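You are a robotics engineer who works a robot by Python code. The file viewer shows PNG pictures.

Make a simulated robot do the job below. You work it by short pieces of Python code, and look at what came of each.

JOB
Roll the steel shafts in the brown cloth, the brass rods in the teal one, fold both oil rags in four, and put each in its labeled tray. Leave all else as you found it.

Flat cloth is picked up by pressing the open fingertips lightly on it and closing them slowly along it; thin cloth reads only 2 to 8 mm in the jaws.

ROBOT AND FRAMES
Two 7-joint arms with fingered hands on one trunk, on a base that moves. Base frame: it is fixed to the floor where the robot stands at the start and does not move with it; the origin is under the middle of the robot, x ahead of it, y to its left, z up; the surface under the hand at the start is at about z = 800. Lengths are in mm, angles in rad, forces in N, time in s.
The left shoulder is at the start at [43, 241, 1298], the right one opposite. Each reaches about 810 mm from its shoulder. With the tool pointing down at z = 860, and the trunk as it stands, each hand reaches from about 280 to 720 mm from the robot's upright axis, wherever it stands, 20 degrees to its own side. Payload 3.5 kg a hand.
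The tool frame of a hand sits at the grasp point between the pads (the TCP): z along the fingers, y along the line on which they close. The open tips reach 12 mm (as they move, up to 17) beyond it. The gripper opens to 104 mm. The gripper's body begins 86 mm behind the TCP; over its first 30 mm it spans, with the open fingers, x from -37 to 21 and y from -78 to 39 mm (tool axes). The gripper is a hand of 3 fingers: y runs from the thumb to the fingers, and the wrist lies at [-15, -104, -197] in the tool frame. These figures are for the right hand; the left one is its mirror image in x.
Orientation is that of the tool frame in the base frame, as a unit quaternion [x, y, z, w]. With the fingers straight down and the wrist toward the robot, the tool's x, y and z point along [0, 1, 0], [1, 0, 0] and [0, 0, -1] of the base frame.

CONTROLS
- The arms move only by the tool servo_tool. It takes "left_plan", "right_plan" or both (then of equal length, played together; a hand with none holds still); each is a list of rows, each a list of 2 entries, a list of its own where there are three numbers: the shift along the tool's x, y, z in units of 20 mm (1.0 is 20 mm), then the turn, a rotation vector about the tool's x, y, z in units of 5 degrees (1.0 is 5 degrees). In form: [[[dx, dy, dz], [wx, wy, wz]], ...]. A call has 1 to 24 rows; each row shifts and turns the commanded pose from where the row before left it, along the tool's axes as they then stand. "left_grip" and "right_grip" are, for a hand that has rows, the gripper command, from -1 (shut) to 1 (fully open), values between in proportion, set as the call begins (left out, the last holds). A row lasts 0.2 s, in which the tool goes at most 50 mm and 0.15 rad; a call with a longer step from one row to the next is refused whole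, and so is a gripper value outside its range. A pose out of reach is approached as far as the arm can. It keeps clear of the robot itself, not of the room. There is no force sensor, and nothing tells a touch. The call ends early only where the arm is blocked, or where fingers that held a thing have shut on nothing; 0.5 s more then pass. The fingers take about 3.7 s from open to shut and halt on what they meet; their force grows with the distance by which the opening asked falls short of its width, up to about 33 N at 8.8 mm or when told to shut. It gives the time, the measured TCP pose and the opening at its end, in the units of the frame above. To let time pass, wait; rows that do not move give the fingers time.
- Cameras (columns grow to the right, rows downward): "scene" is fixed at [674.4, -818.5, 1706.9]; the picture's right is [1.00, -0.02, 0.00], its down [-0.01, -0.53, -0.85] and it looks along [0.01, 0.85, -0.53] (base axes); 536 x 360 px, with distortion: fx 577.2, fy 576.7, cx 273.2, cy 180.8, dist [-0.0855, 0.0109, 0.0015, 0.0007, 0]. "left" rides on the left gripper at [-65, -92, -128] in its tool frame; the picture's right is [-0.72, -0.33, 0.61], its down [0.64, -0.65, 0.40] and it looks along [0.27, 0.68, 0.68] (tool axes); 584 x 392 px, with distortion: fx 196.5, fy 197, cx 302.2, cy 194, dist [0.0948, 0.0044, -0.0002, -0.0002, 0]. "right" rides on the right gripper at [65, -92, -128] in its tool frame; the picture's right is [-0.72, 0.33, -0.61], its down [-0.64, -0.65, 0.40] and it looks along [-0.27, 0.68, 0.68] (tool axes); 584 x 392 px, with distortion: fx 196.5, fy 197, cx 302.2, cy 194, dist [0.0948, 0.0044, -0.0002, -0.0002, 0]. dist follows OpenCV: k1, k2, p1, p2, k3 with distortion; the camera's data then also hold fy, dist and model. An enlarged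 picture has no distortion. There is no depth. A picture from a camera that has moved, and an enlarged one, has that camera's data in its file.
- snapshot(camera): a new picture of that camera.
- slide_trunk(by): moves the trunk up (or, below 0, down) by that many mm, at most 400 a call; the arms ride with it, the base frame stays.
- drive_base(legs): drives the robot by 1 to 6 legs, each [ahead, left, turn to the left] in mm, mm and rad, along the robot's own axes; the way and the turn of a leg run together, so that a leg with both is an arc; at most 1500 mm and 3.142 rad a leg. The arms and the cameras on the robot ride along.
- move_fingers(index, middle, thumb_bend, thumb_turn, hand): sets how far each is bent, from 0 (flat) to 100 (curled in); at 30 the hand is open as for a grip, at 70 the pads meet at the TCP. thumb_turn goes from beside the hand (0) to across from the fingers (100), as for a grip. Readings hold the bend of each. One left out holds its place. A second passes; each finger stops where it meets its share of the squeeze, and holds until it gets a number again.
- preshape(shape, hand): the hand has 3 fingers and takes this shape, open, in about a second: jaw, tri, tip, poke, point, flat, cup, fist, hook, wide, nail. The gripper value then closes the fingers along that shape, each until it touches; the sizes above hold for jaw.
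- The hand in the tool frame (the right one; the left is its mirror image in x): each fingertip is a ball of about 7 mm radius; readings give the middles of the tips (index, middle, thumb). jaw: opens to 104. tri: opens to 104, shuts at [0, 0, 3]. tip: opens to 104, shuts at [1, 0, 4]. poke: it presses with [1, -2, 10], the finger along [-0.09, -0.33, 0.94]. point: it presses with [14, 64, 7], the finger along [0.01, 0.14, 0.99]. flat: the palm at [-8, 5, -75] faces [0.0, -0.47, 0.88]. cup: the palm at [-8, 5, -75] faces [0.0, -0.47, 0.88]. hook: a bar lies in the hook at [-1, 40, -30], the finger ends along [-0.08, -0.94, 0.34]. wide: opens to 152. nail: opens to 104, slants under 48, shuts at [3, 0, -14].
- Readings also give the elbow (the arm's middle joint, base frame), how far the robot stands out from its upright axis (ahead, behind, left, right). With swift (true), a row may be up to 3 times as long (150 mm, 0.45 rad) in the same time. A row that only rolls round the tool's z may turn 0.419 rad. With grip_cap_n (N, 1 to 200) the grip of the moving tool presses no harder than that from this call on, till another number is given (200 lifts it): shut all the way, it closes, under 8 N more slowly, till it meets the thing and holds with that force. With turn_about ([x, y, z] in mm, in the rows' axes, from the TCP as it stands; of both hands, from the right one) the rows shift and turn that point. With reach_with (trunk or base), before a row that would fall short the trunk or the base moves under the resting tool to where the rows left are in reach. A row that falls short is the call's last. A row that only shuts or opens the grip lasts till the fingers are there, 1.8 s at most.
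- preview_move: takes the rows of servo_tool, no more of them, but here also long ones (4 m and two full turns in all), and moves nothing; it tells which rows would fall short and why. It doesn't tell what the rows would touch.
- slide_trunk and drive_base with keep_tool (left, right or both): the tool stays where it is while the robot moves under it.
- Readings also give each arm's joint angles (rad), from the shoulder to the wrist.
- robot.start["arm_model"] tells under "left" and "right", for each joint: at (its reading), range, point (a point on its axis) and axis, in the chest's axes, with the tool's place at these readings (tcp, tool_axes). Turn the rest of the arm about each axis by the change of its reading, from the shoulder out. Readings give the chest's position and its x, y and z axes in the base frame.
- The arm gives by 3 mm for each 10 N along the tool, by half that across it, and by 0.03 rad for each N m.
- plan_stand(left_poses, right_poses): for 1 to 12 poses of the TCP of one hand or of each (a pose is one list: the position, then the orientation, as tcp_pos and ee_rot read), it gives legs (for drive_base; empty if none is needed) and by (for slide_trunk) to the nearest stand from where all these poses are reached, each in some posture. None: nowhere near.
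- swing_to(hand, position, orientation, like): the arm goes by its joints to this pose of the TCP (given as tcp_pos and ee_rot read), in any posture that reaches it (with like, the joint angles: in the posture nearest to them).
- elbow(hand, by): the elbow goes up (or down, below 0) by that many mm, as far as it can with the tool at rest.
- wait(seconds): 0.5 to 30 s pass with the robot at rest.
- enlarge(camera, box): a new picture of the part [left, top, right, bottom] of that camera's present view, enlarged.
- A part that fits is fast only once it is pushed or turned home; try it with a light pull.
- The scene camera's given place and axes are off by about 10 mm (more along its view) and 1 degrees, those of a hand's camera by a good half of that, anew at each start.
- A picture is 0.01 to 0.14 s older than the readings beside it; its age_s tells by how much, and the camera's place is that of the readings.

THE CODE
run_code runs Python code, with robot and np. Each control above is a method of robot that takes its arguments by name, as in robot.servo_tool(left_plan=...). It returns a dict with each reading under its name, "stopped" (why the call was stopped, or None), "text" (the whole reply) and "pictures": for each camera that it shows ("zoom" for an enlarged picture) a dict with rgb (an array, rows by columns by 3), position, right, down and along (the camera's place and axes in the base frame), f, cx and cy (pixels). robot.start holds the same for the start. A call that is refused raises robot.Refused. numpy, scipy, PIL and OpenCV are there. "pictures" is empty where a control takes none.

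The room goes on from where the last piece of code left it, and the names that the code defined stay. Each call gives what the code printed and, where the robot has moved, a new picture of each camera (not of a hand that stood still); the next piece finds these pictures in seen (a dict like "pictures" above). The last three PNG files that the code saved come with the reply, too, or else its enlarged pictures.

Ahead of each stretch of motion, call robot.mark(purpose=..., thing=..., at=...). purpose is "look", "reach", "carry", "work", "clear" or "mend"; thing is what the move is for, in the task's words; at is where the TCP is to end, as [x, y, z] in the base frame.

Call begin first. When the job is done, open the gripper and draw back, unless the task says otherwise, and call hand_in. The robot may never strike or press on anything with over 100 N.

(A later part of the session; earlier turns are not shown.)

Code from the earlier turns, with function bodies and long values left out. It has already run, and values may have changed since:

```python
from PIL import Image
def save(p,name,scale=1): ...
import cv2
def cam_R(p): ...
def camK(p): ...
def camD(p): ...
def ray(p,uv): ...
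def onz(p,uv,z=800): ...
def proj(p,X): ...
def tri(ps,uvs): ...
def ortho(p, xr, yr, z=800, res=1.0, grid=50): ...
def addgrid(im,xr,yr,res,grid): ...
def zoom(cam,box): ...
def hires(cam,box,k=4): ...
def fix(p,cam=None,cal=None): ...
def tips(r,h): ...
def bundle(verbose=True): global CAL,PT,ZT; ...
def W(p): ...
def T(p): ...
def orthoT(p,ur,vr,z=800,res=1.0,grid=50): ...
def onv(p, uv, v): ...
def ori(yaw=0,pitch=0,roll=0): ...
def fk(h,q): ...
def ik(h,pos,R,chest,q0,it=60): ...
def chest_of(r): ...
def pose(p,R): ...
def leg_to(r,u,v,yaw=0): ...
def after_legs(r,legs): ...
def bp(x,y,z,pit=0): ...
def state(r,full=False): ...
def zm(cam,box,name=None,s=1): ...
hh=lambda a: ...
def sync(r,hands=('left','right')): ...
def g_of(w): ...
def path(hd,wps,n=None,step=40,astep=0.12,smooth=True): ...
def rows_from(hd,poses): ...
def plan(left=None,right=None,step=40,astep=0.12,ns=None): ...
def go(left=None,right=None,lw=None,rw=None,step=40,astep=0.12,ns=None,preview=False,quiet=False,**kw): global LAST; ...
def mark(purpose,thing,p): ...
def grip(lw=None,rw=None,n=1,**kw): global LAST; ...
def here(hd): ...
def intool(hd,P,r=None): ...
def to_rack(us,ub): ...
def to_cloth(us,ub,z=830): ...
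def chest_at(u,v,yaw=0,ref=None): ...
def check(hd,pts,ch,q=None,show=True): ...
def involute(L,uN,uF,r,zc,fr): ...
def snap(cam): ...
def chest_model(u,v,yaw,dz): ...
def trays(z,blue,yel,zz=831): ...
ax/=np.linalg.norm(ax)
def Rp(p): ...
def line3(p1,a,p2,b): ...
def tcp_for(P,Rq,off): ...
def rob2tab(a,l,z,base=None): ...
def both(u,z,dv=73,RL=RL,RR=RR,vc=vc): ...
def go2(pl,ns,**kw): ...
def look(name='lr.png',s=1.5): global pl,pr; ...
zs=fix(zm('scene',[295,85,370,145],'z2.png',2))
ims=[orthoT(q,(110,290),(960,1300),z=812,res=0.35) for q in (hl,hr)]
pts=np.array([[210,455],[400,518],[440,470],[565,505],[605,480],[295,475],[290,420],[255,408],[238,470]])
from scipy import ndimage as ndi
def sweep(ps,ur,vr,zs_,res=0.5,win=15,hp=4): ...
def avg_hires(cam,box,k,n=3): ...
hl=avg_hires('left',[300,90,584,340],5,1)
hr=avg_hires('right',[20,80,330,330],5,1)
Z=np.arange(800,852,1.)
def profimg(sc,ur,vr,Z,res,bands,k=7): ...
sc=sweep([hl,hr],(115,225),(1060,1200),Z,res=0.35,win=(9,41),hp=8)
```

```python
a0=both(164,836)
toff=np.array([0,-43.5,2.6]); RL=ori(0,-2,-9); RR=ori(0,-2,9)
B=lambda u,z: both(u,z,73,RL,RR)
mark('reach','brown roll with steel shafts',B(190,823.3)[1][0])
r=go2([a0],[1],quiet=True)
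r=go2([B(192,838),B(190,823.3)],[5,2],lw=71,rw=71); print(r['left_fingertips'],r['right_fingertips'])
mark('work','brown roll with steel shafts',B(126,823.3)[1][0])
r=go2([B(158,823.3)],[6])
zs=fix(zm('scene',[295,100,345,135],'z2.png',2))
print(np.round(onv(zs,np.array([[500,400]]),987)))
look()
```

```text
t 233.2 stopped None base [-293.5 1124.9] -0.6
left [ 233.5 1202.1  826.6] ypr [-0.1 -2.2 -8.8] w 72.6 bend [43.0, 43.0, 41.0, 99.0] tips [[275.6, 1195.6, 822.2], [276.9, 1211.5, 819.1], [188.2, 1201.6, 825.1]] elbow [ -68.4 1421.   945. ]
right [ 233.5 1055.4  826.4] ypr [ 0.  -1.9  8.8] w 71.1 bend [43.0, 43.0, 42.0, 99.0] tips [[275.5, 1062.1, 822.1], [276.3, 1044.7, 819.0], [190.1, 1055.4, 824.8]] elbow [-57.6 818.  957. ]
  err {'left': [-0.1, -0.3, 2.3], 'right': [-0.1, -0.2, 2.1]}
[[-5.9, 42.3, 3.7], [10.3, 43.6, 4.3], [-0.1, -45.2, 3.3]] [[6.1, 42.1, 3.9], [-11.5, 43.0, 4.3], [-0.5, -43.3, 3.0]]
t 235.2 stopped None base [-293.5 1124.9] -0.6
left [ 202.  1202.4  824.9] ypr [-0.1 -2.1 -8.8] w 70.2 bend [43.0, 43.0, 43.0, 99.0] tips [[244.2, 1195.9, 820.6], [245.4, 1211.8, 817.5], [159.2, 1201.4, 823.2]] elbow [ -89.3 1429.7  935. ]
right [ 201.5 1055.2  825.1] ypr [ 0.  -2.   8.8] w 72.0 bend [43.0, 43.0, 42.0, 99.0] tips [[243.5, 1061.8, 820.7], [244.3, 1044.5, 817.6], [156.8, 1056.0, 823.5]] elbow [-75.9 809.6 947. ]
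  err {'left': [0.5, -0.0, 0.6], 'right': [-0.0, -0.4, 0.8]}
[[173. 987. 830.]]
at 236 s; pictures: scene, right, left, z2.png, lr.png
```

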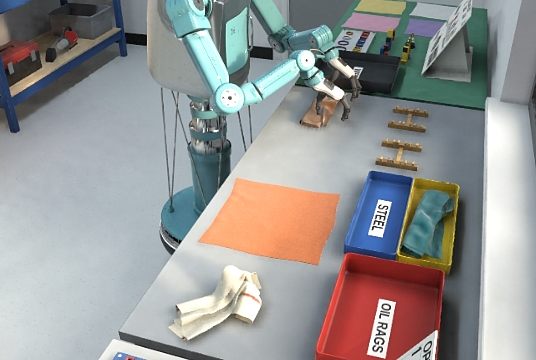

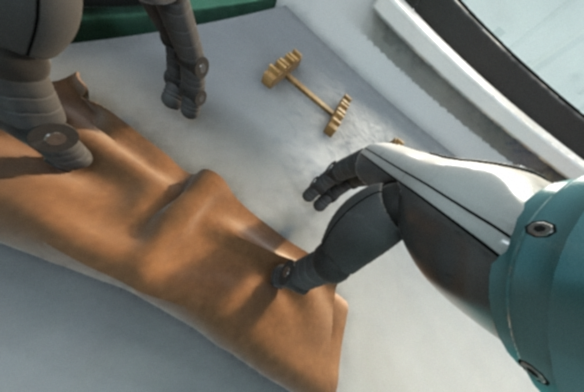

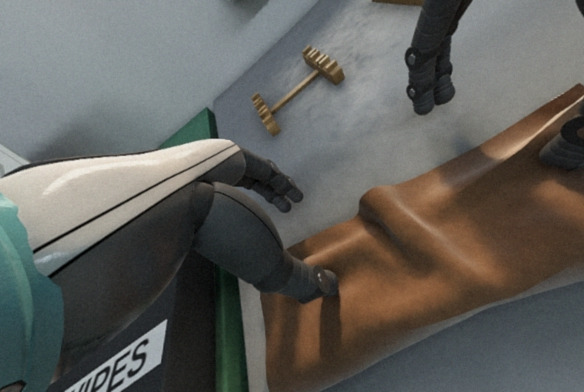

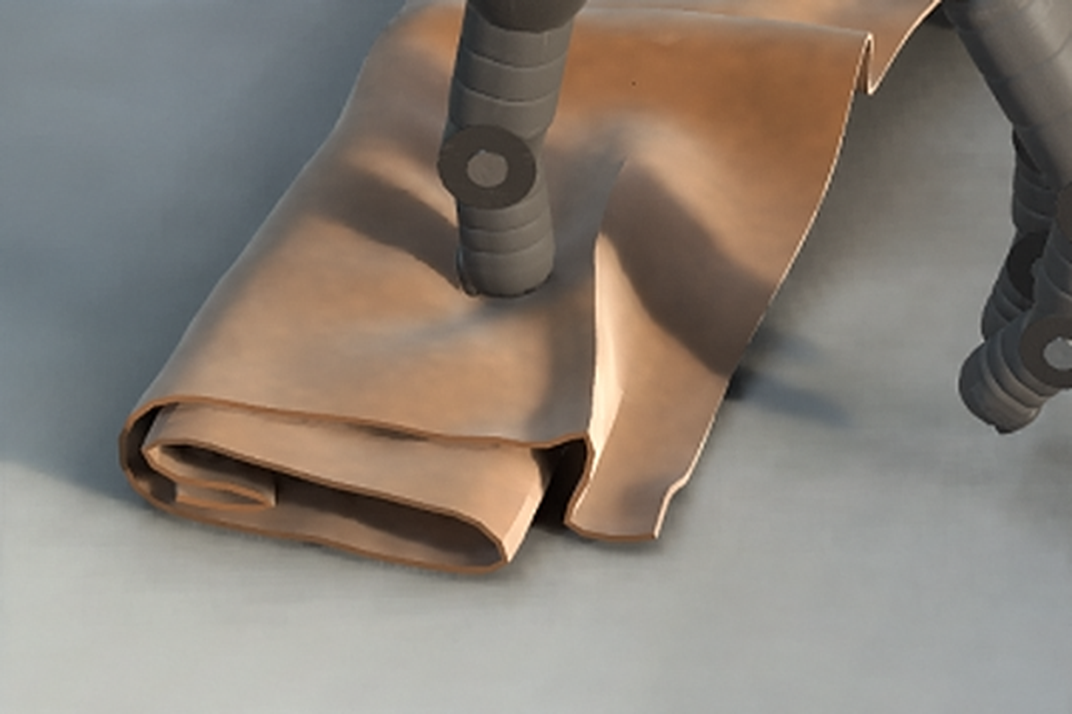

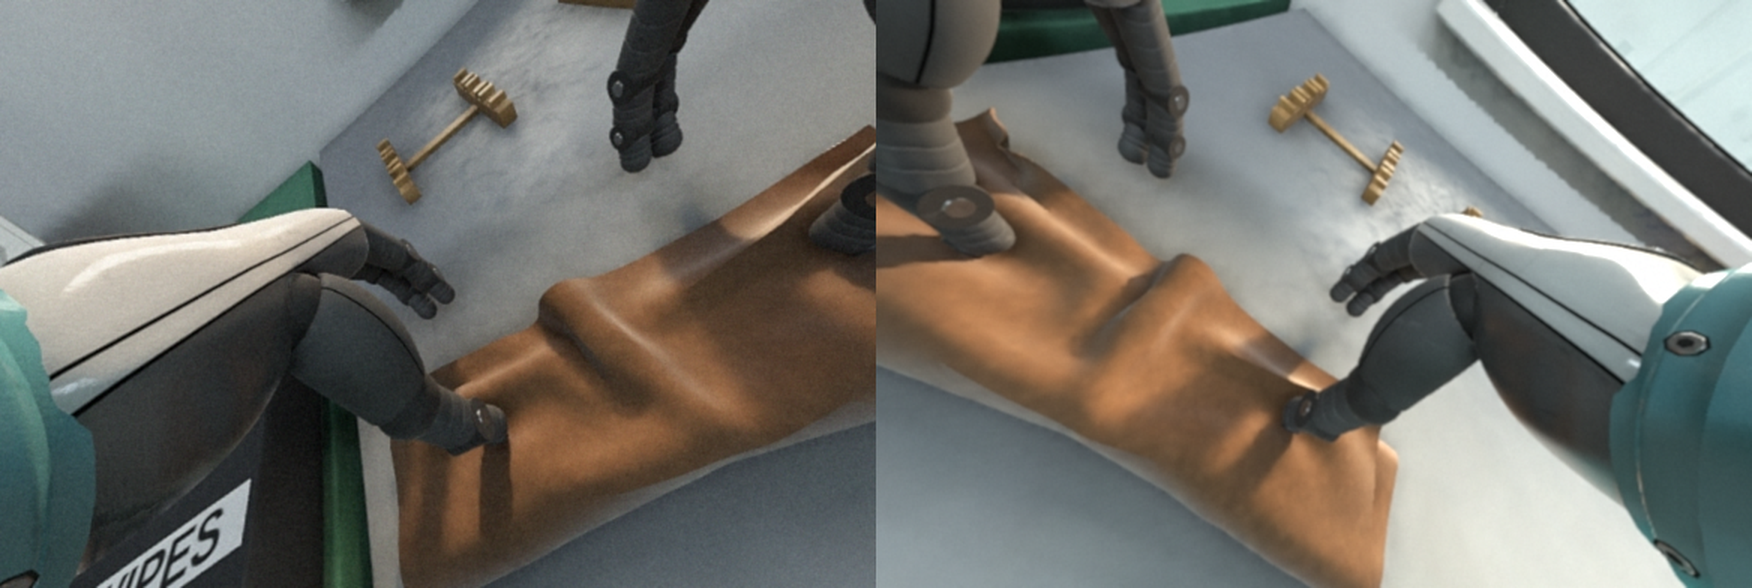

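```python
print(np.round(onv(zs,np.array([[120,450],[490,570],[510,555],[275,503],[655,537],[590,435]]),987)))
hl=fix(hires('left',[300,120,584,392],5)); hr=fix(hires('right',[20,110,330,380],5))
Z=np.arange(800,845,1.)
sc=sweep([hl,hr],(90,210),(1060,1200),Z,res=0.35,win=(9,41),hp=8)
Image.fromarray(profimg(sc,(90,210),(1060,1200),Z,0.35,[(1160,1195),(1100,1130),(1065,1100)])).save('p.png')
```

```text
[[110. 987. 811.]
 [173. 987. 799.]
 [176. 987. 802.]
 [136. 987. 805.]
 [200. 987. 809.]
 [188. 987. 826.]]
at 236 s; pictures: p.png
```

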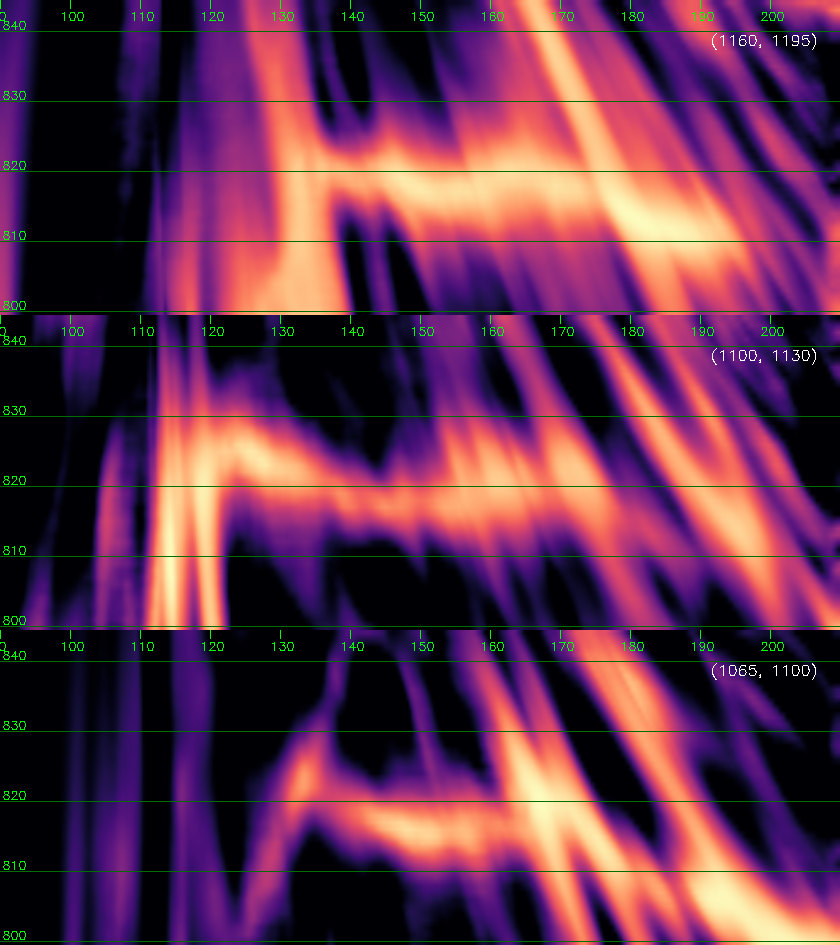

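```python
mark('work','brown roll with steel shafts',B(106,823.3)[1][0])
r=go2([B(106,823.3)],[10])
zs=fix(zm('scene',[285,100,335,135],'z2.png',2))
look()
hl=fix(hires('left',[300,120,584,392],5)); hr=fix(hires('right',[20,110,330,380],5))
sc=sweep([hl,hr],(65,185),(1060,1200),Z,res=0.35,win=(9,41),hp=8)
Image.fromarray(profimg(sc,(65,185),(1060,1200),Z,0.35,[(1160,1195),(1100,1130),(1065,1100)])).save('p.png')
```

```text
t 238.2 stopped None base [-293.5 1124.9] -0.6
left [ 150.  1202.2  827. ] ypr [-0.2 -2.3 -8.9] w 70.8 bend [43.0, 43.0, 42.0, 99.0] tips [[192.1, 1195.7, 822.6], [193.3, 1211.6, 819.4], [107.2, 1201.3, 825.4]] elbow [-119.5 1443.7  925. ]
right [ 149.8 1055.9  825.3] ypr [ 0.  -2.   8.8] w 70.2 bend [43.0, 43.0, 43.0, 99.0] tips [[191.8, 1062.5, 820.9], [192.6, 1045.2, 817.8], [106.3, 1056.5, 823.4]] elbow [-103.3  793.9  937. ]
  err {'left': [0.4, -0.2, 2.7], 'right': [0.3, 0.3, 1.0]}
at 240 s; pictures: scene, right, left, z2.png, lr.png, p.png
```

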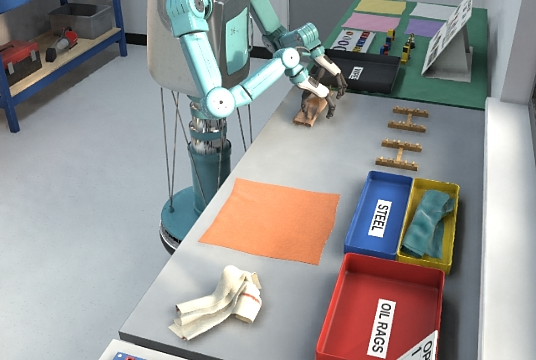

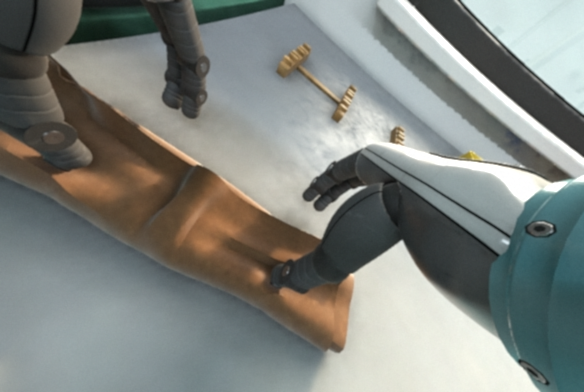

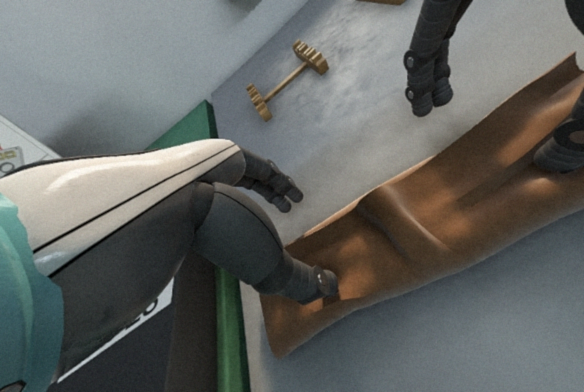

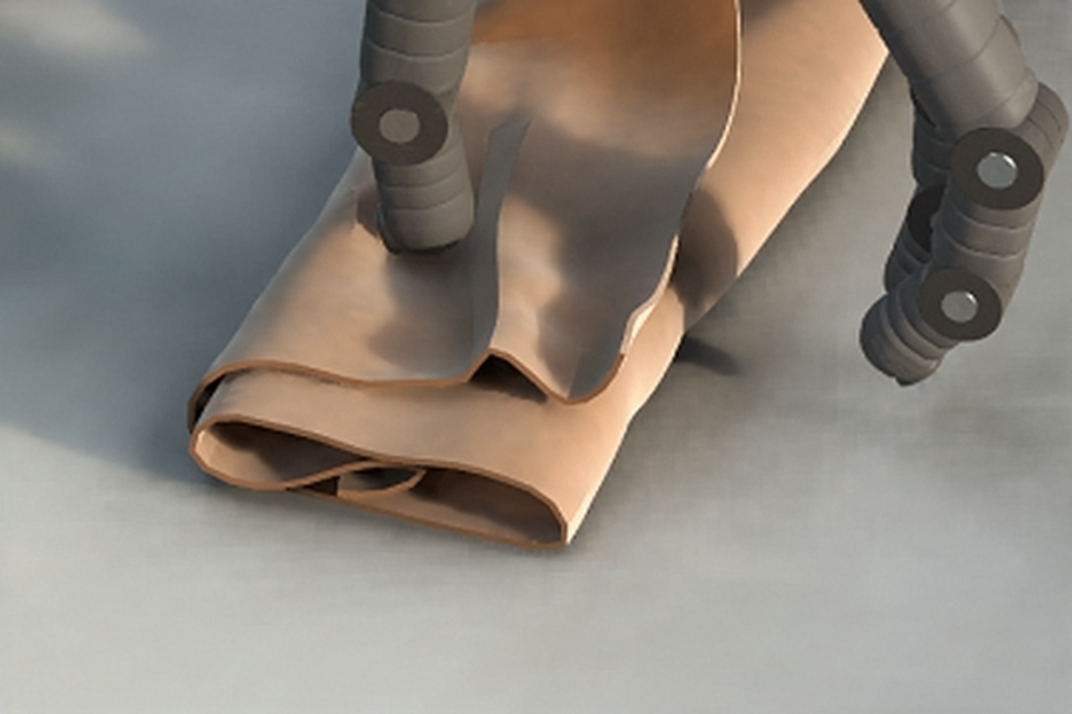

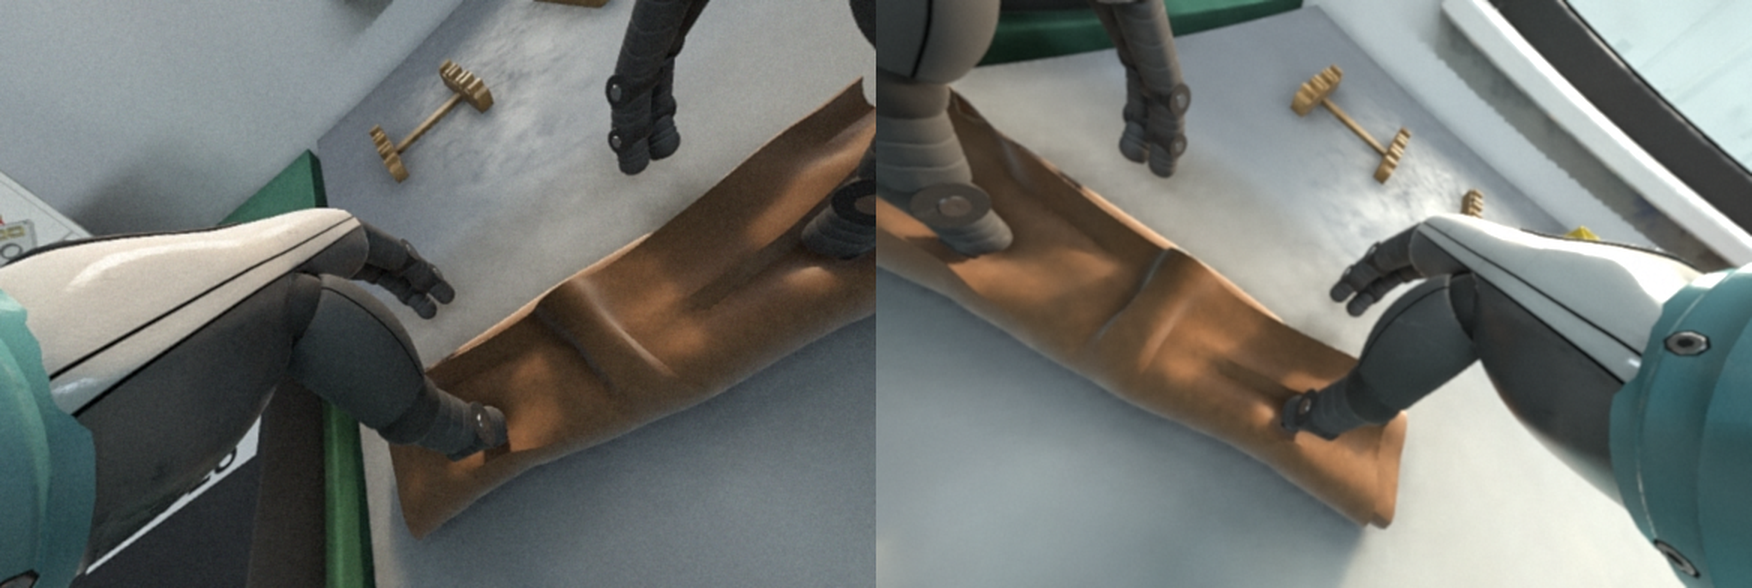

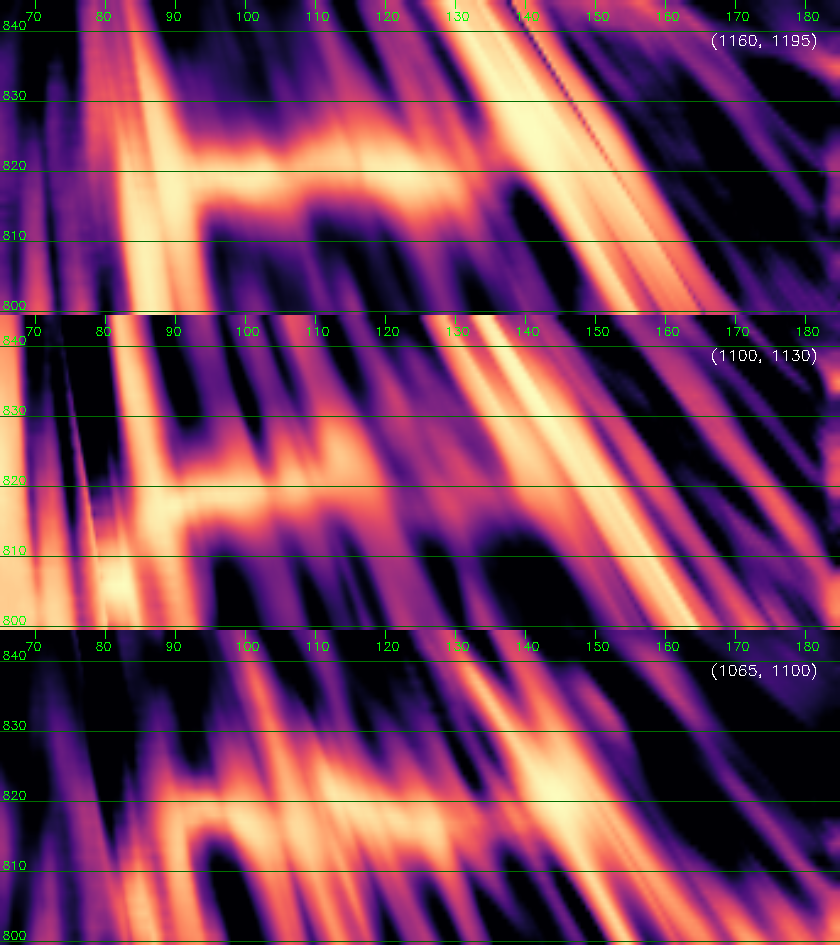

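```python
R0_=ori(0,1,0)
mark('reach','brown roll with steel shafts',[117,1005,850])
r=go(left=[(here('left')+[0,2,14],None),(np.array([119,1252,852.]),R0_)],right=[(here('right')+[0,-2,14],None),(np.array([119,1005,852.]),R0_)],ns=[1,4],lw=78,rw=78)
hl=fix(hires('left',[230,100,584,392],3)); hr=fix(hires('right',[0,100,380,392],3))
ims=[orthoT(q,(50,190),(960,1300),z=810,res=0.33,grid=20) for q in (hl,hr)]
zs=fix(zm('scene',[285,85,350,135],'z2.png',2))
ims.append(orthoT(zs,(50,190),(960,1300),z=810,res=0.33,grid=20))
Image.fromarray(np.vstack(ims)).save('o.png'); look()
```

```text
t 241.5 stopped None base [-293.5 1124.9] -0.6
left [ 119.3 1251.4  851.9] ypr [-0.1  1.2 -0. ] w 79.2 bend [40.0, 40.0, 39.0, 99.0] tips [[165.2, 1245.3, 849.4], [166.0, 1262.4, 849.5], [72.0, 1252.0, 847.7]] elbow [-133.7 1475.8  930. ]
right [ 119.2 1004.9  852.2] ypr [0.2 1.1 0. ] w 76.5 bend [40.0, 40.0, 41.0, 99.0] tips [[165.1, 1011.4, 849.2], [165.5, 993.2, 849.1], [71.6, 1005.4, 848.7]] elbow [-115.4  761.3  945. ]
  err {'left': [0.3, -0.6, -0.1], 'right': [0.2, -0.1, 0.2]}
at 242 s; pictures: scene, right, left, z2.png, o.png, lr.png
```

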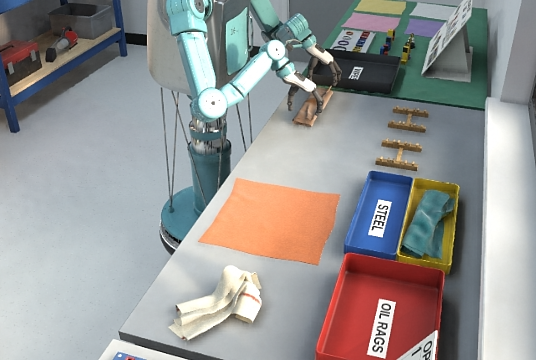

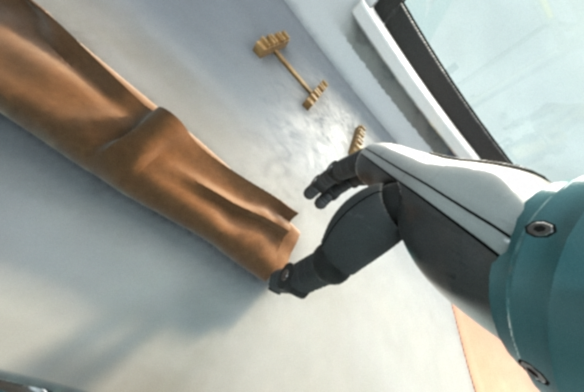

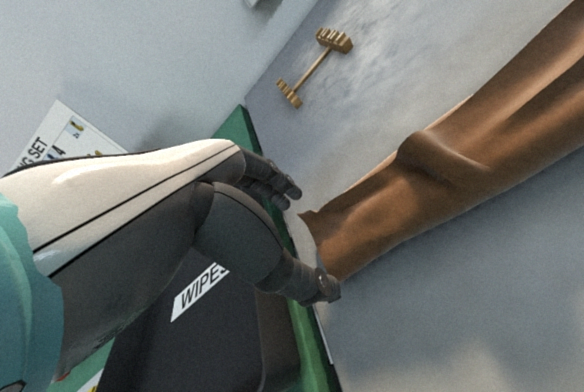

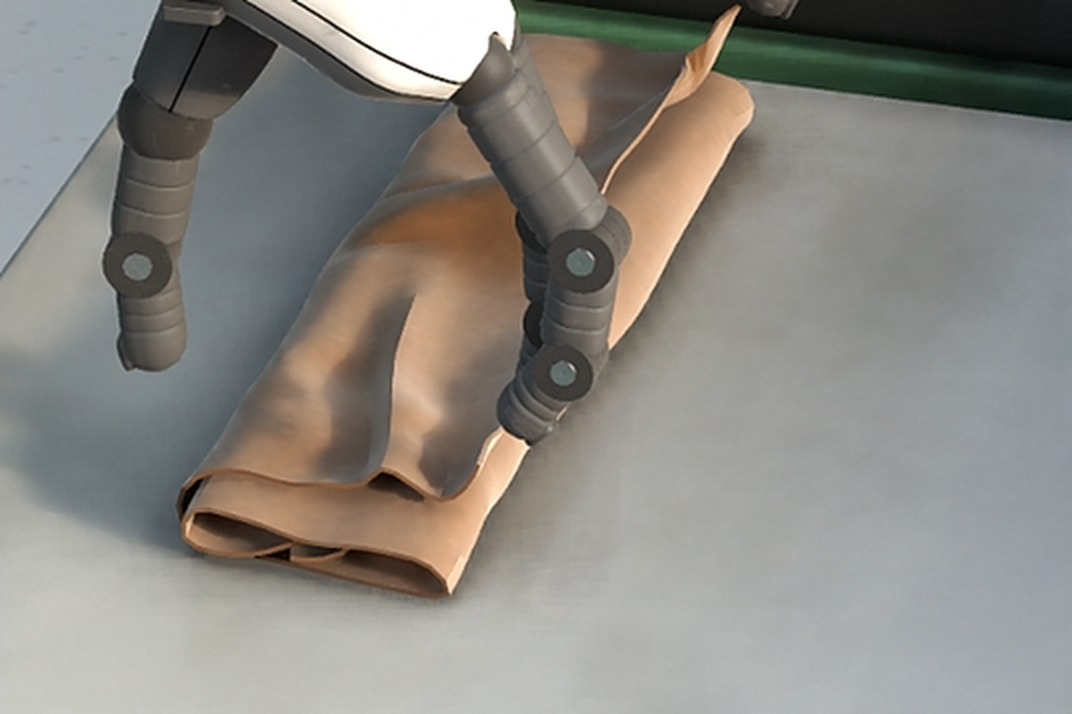

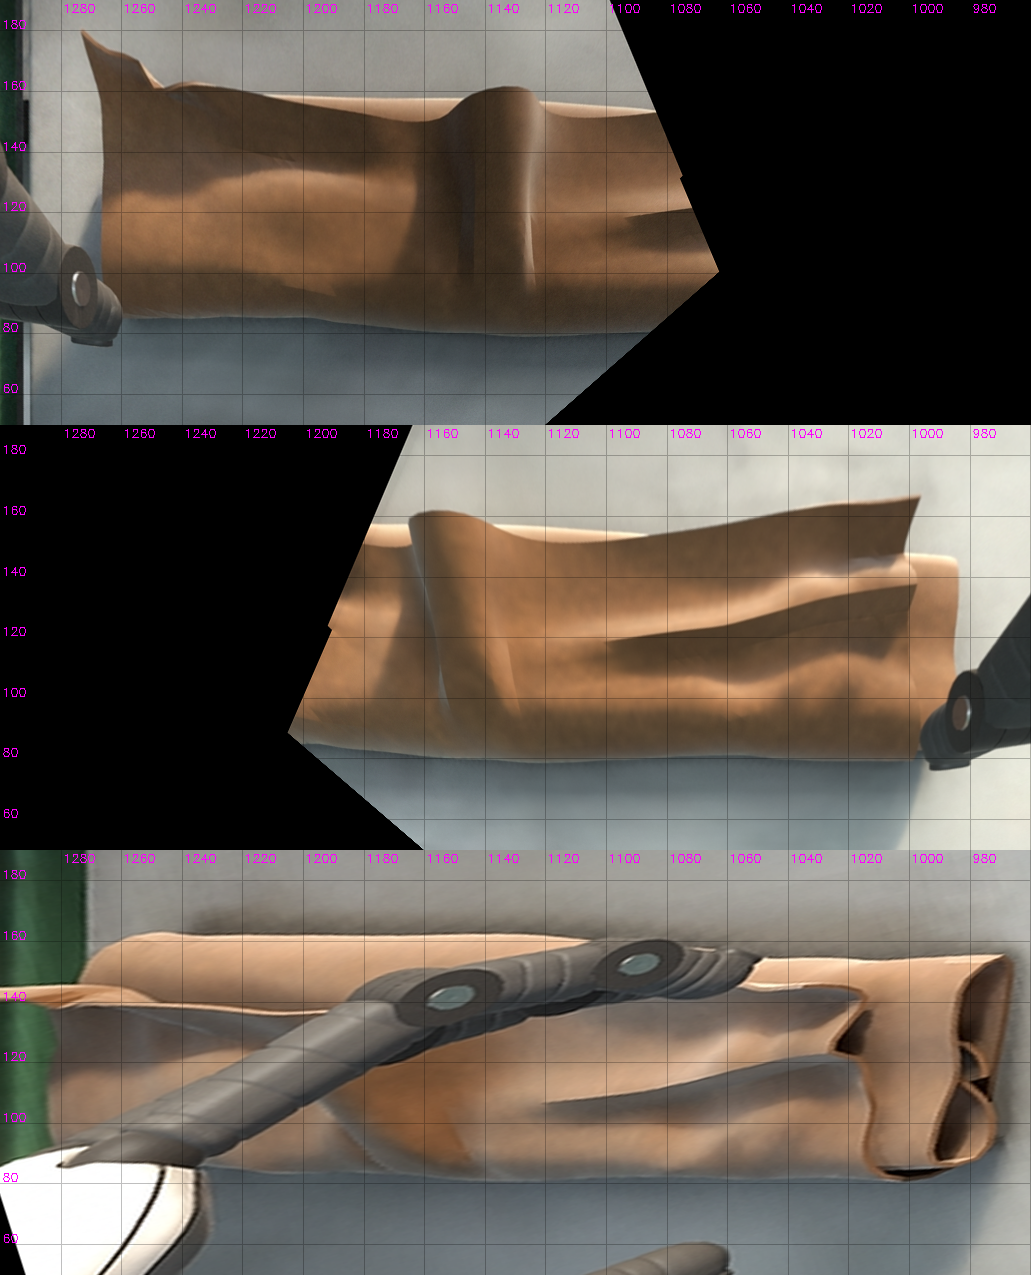

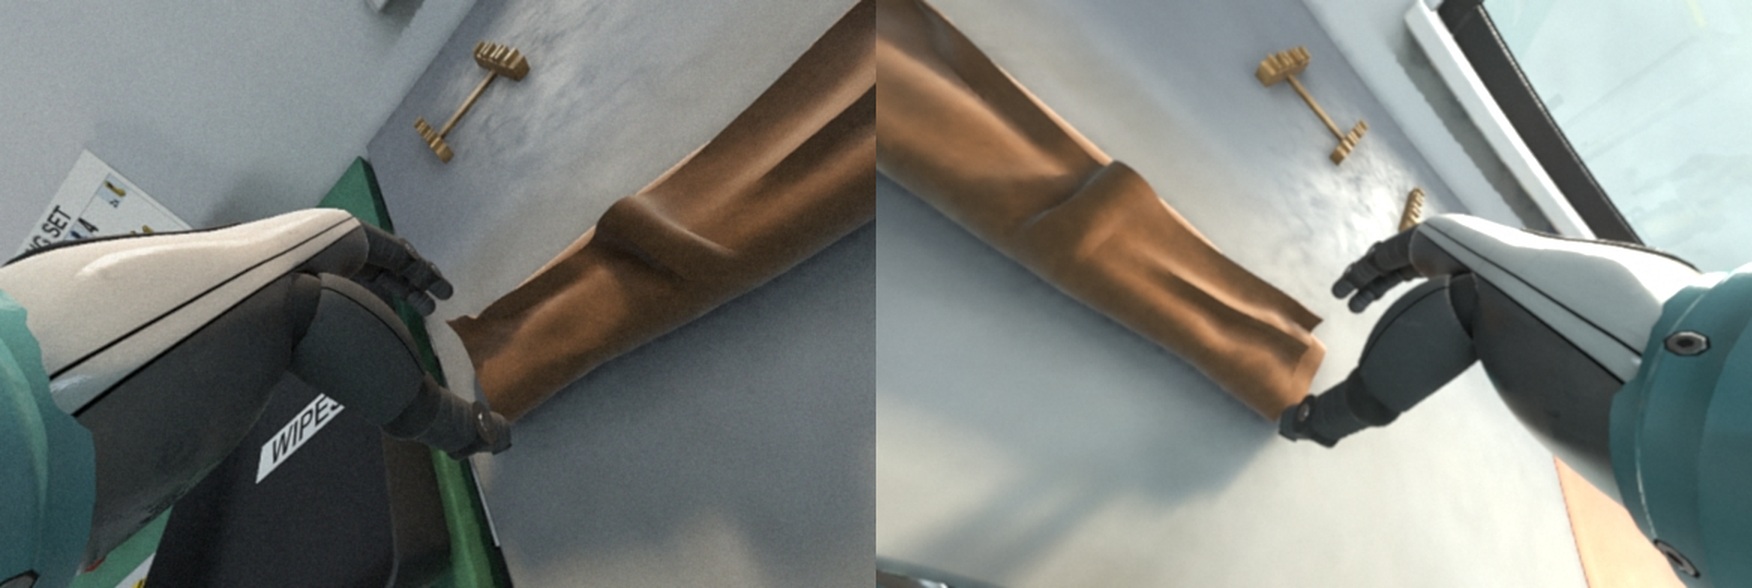

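```python
Rp=ori(0,0.5,0); Rq=ori(0,0,0)
mark('reach','brown roll with steel shafts',[117,1009,812])
r=go(left=[(np.array([123.5,1251,836.]),Rp),(np.array([123.5,1251,811.8]),Rp)],right=[(np.array([117,1009,836.]),Rp),(np.array([117,1009,811.8]),Rp)],ns=[2,3],lw=84,rw=84)
zs=fix(zm('scene',[285,85,350,135],'z1.png',2))
r=go(left=[(np.array([123,1248,811.5]),Rq),(np.array([123,1248,811.5]),Rq)],right=[(np.array([118,1012,811.5]),Rq),(np.array([118,1012,811.5]),Rq)],ns=[14,3],lw=0,rw=0,grip_cap_n=40)
print(r['left_fingertips'],r['right_fingertips'])
zs=fix(zm('scene',[285,85,350,135],'z2.png',2)); look()
```

```text
t 243.0 stopped None base [-293.5 1124.9] -0.6
left [ 123.6 1249.9  811.6] ypr [-0.1  0.8 -0.1] w 84.9 bend [38.0, 38.0, 37.0, 98.0] tips [[172.7, 1243.7, 808.3], [173.1, 1260.5, 808.3], [73.7, 1250.0, 808.0]] elbow [-147.6 1476.3  926. ]
right [ 117.  1009.4  812. ] ypr [ 0.3  0.7 -0.2] w 82.2 bend [38.0, 38.0, 39.0, 99.0] tips [[165.6, 1015.4, 808.2], [165.9, 999.3, 808.3], [66.7, 1008.9, 808.1]] elbow [-127.7  760.2  940. ]
  err {'left': [0.1, -1.1, -0.2], 'right': [-0.0, 0.4, 0.2]}
t 249.7 stopped None base [-293.5 1124.9] -0.6
left [ 123.3 1247.2  812.3] ypr [-0.1 -0.1 -0.1] w 0.0 bend [69.0, 73.0, 70.0, 100.0] tips [[126.8, 1239.8, 808.2], [116.9, 1256.6, 811.4], [117.0, 1249.9, 810.4]] elbow [-145.3 1472.9  926. ]
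right [ 118.2 1011.5  812.8] ypr [ 0.2  0.2 -0.3] w 0.0 bend [70.0, 72.0, 69.0, 100.0] tips [[121.9, 1018.1, 809.1], [118.5, 1001.1, 808.8], [107.5, 1011.6, 808.7]] elbow [-124.9  764.4  939. ]
  err {'left': [0.3, -0.8, 0.8], 'right': [0.2, -0.5, 1.3]}
[[-7.4, 3.5, 4.1], [9.4, -6.4, 0.9], [2.7, -6.3, 1.9]] [[6.6, 3.7, 3.7], [-10.4, 0.3, 4.1], [0.1, -10.7, 4.1]]
at 250 s; pictures: scene, right, left, z1.png, z2.png, lr.png
```

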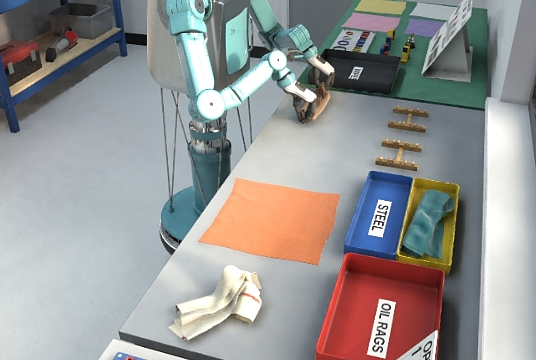

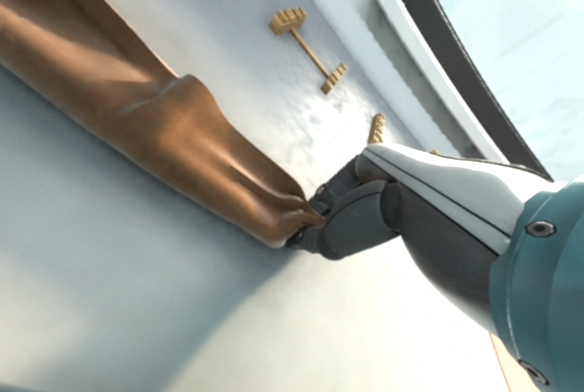

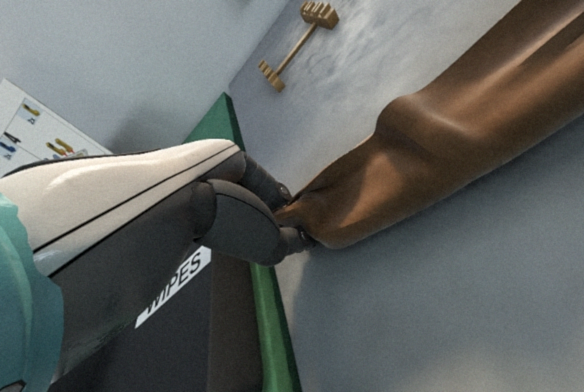

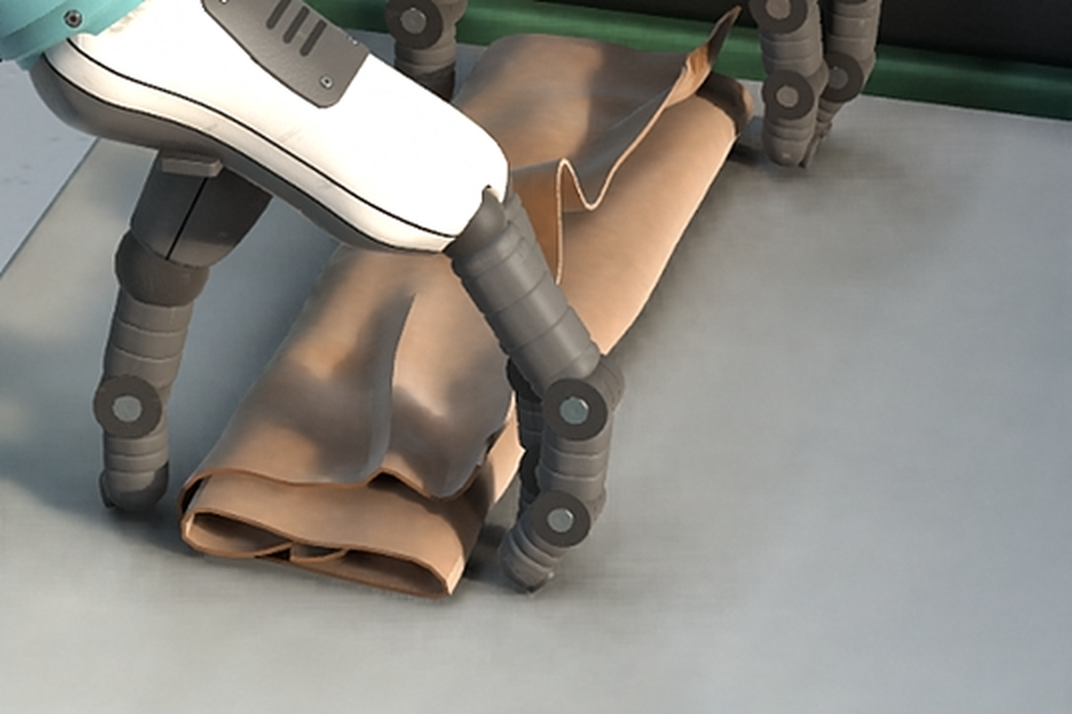

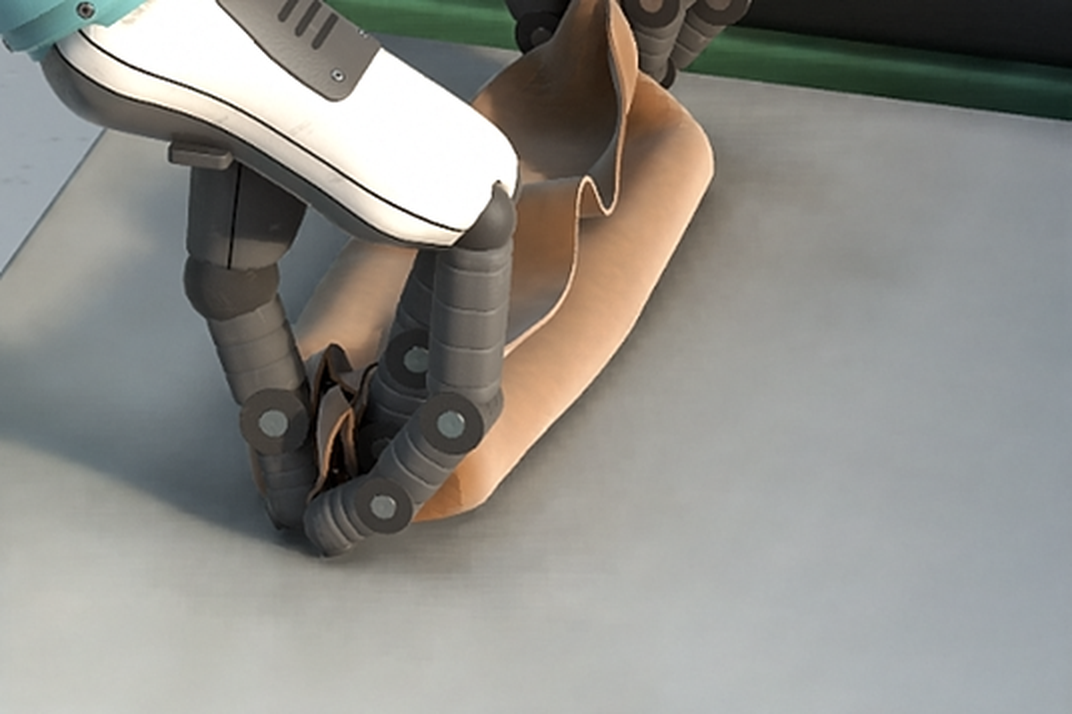

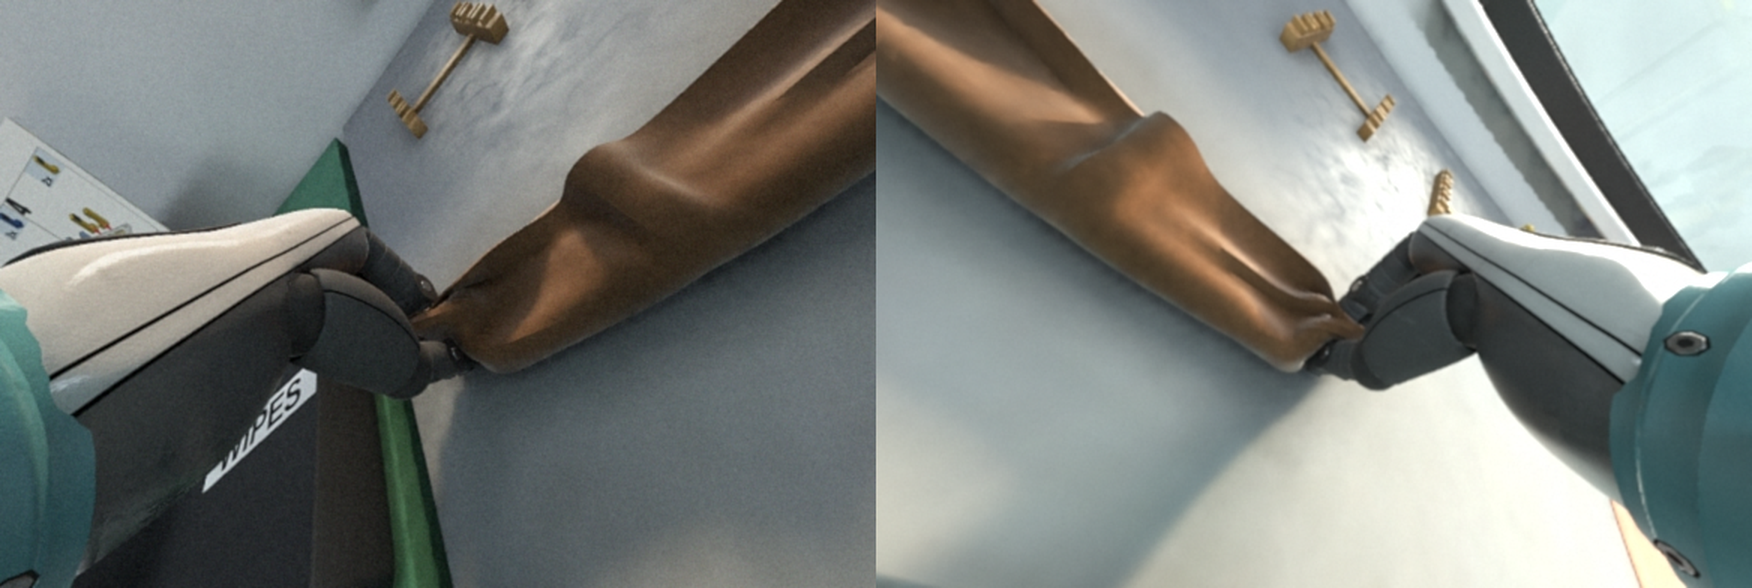

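```python
z1=fix(zm('scene',[296,106,326,126],'z1.png',2))
a=fix(zm('left',[265,180,355,265])); b=fix(zm('right',[255,180,345,265]))
Image.fromarray(np.hstack([a['rgb'],b['rgb']]).astype('uint8')).resize((int(2*a['rgb'].shape[1]*1.8),int(a['rgb'].shape[0]*1.8)),Image.LANCZOS).save('lr.png')
z2=fix(zm('scene',[305,78,340,102],'z2.png',2))
print(np.round(onv(z1,np.array([[500,400]]),1010)))
```

```text
[[ 139. 1010.  821.]]
at 250 s; pictures: z1.png, z2.png
```

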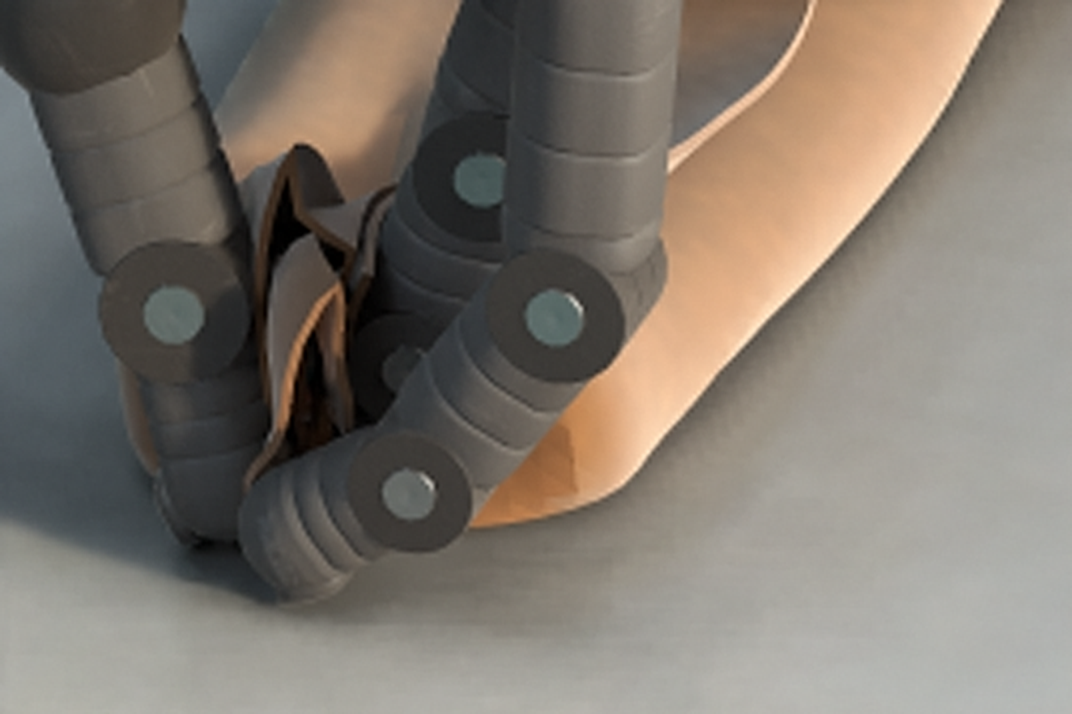

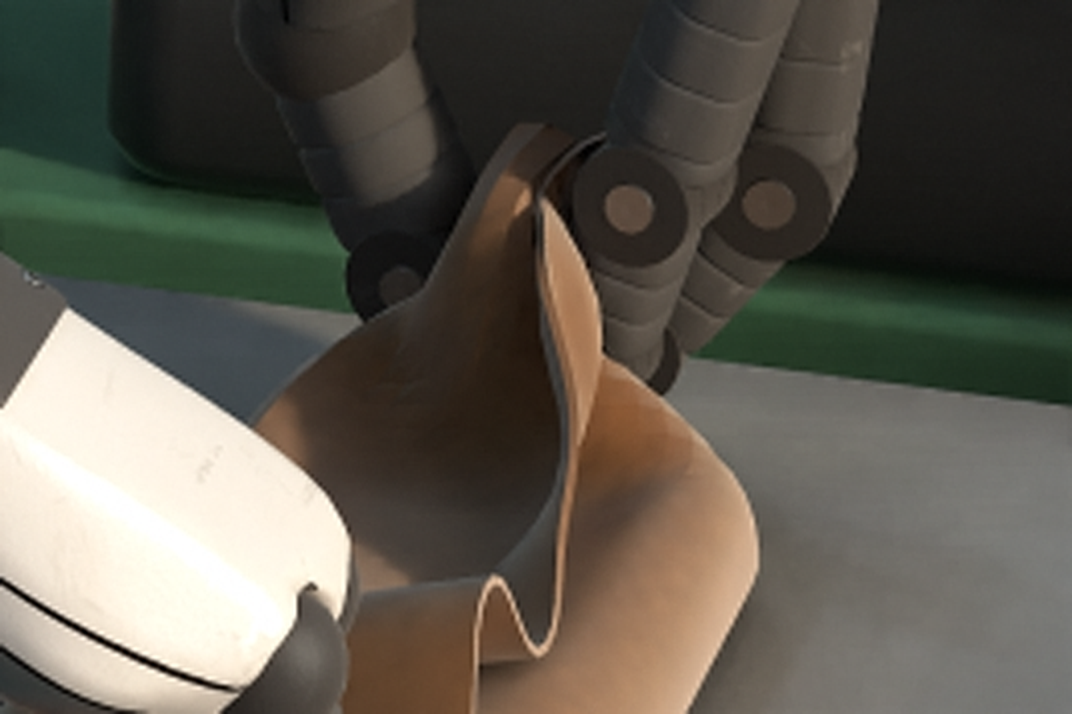

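```python
mark('carry','brown roll with steel shafts',[118,1016,842])
r=go(left=[(np.array([123,1244,842.]),Rq)],right=[(np.array([118,1016,842.]),Rq)],ns=[6])
print(r['left_fingertips'],r['right_fingertips'])
z1=fix(zm('scene',[285,80,350,130],'z1.png',2)); look()
```

```text
t 251.5 stopped None base [-293.5 1124.9] -0.6
left [ 123.7 1243.3  841.9] ypr [-0.1 -0.   0. ] w 0.0 bend [69.0, 74.0, 70.0, 100.0] tips [[127.0, 1236.9, 836.3], [117.4, 1252.7, 841.0], [117.4, 1246.0, 840.0]] elbow [-130.1 1468.6  929. ]
right [ 118.3 1016.   841.5] ypr [ 0.2  0.1 -0.1] w 0.0 bend [69.0, 72.0, 69.0, 100.0] tips [[122.0, 1022.6, 837.8], [118.7, 1005.6, 837.4], [107.4, 1015.5, 838.6]] elbow [-113.2  770.5  941. ]
  err {'left': [0.7, -0.7, -0.1], 'right': [0.3, 0.0, -0.5]}
[[-6.4, 3.3, 5.6], [9.4, -6.4, 0.9], [2.7, -6.3, 1.9]] [[6.6, 3.7, 3.7], [-10.4, 0.3, 4.1], [-0.5, -10.9, 2.9]]
at 252 s; pictures: scene, right, left, z1.png, lr.png
```

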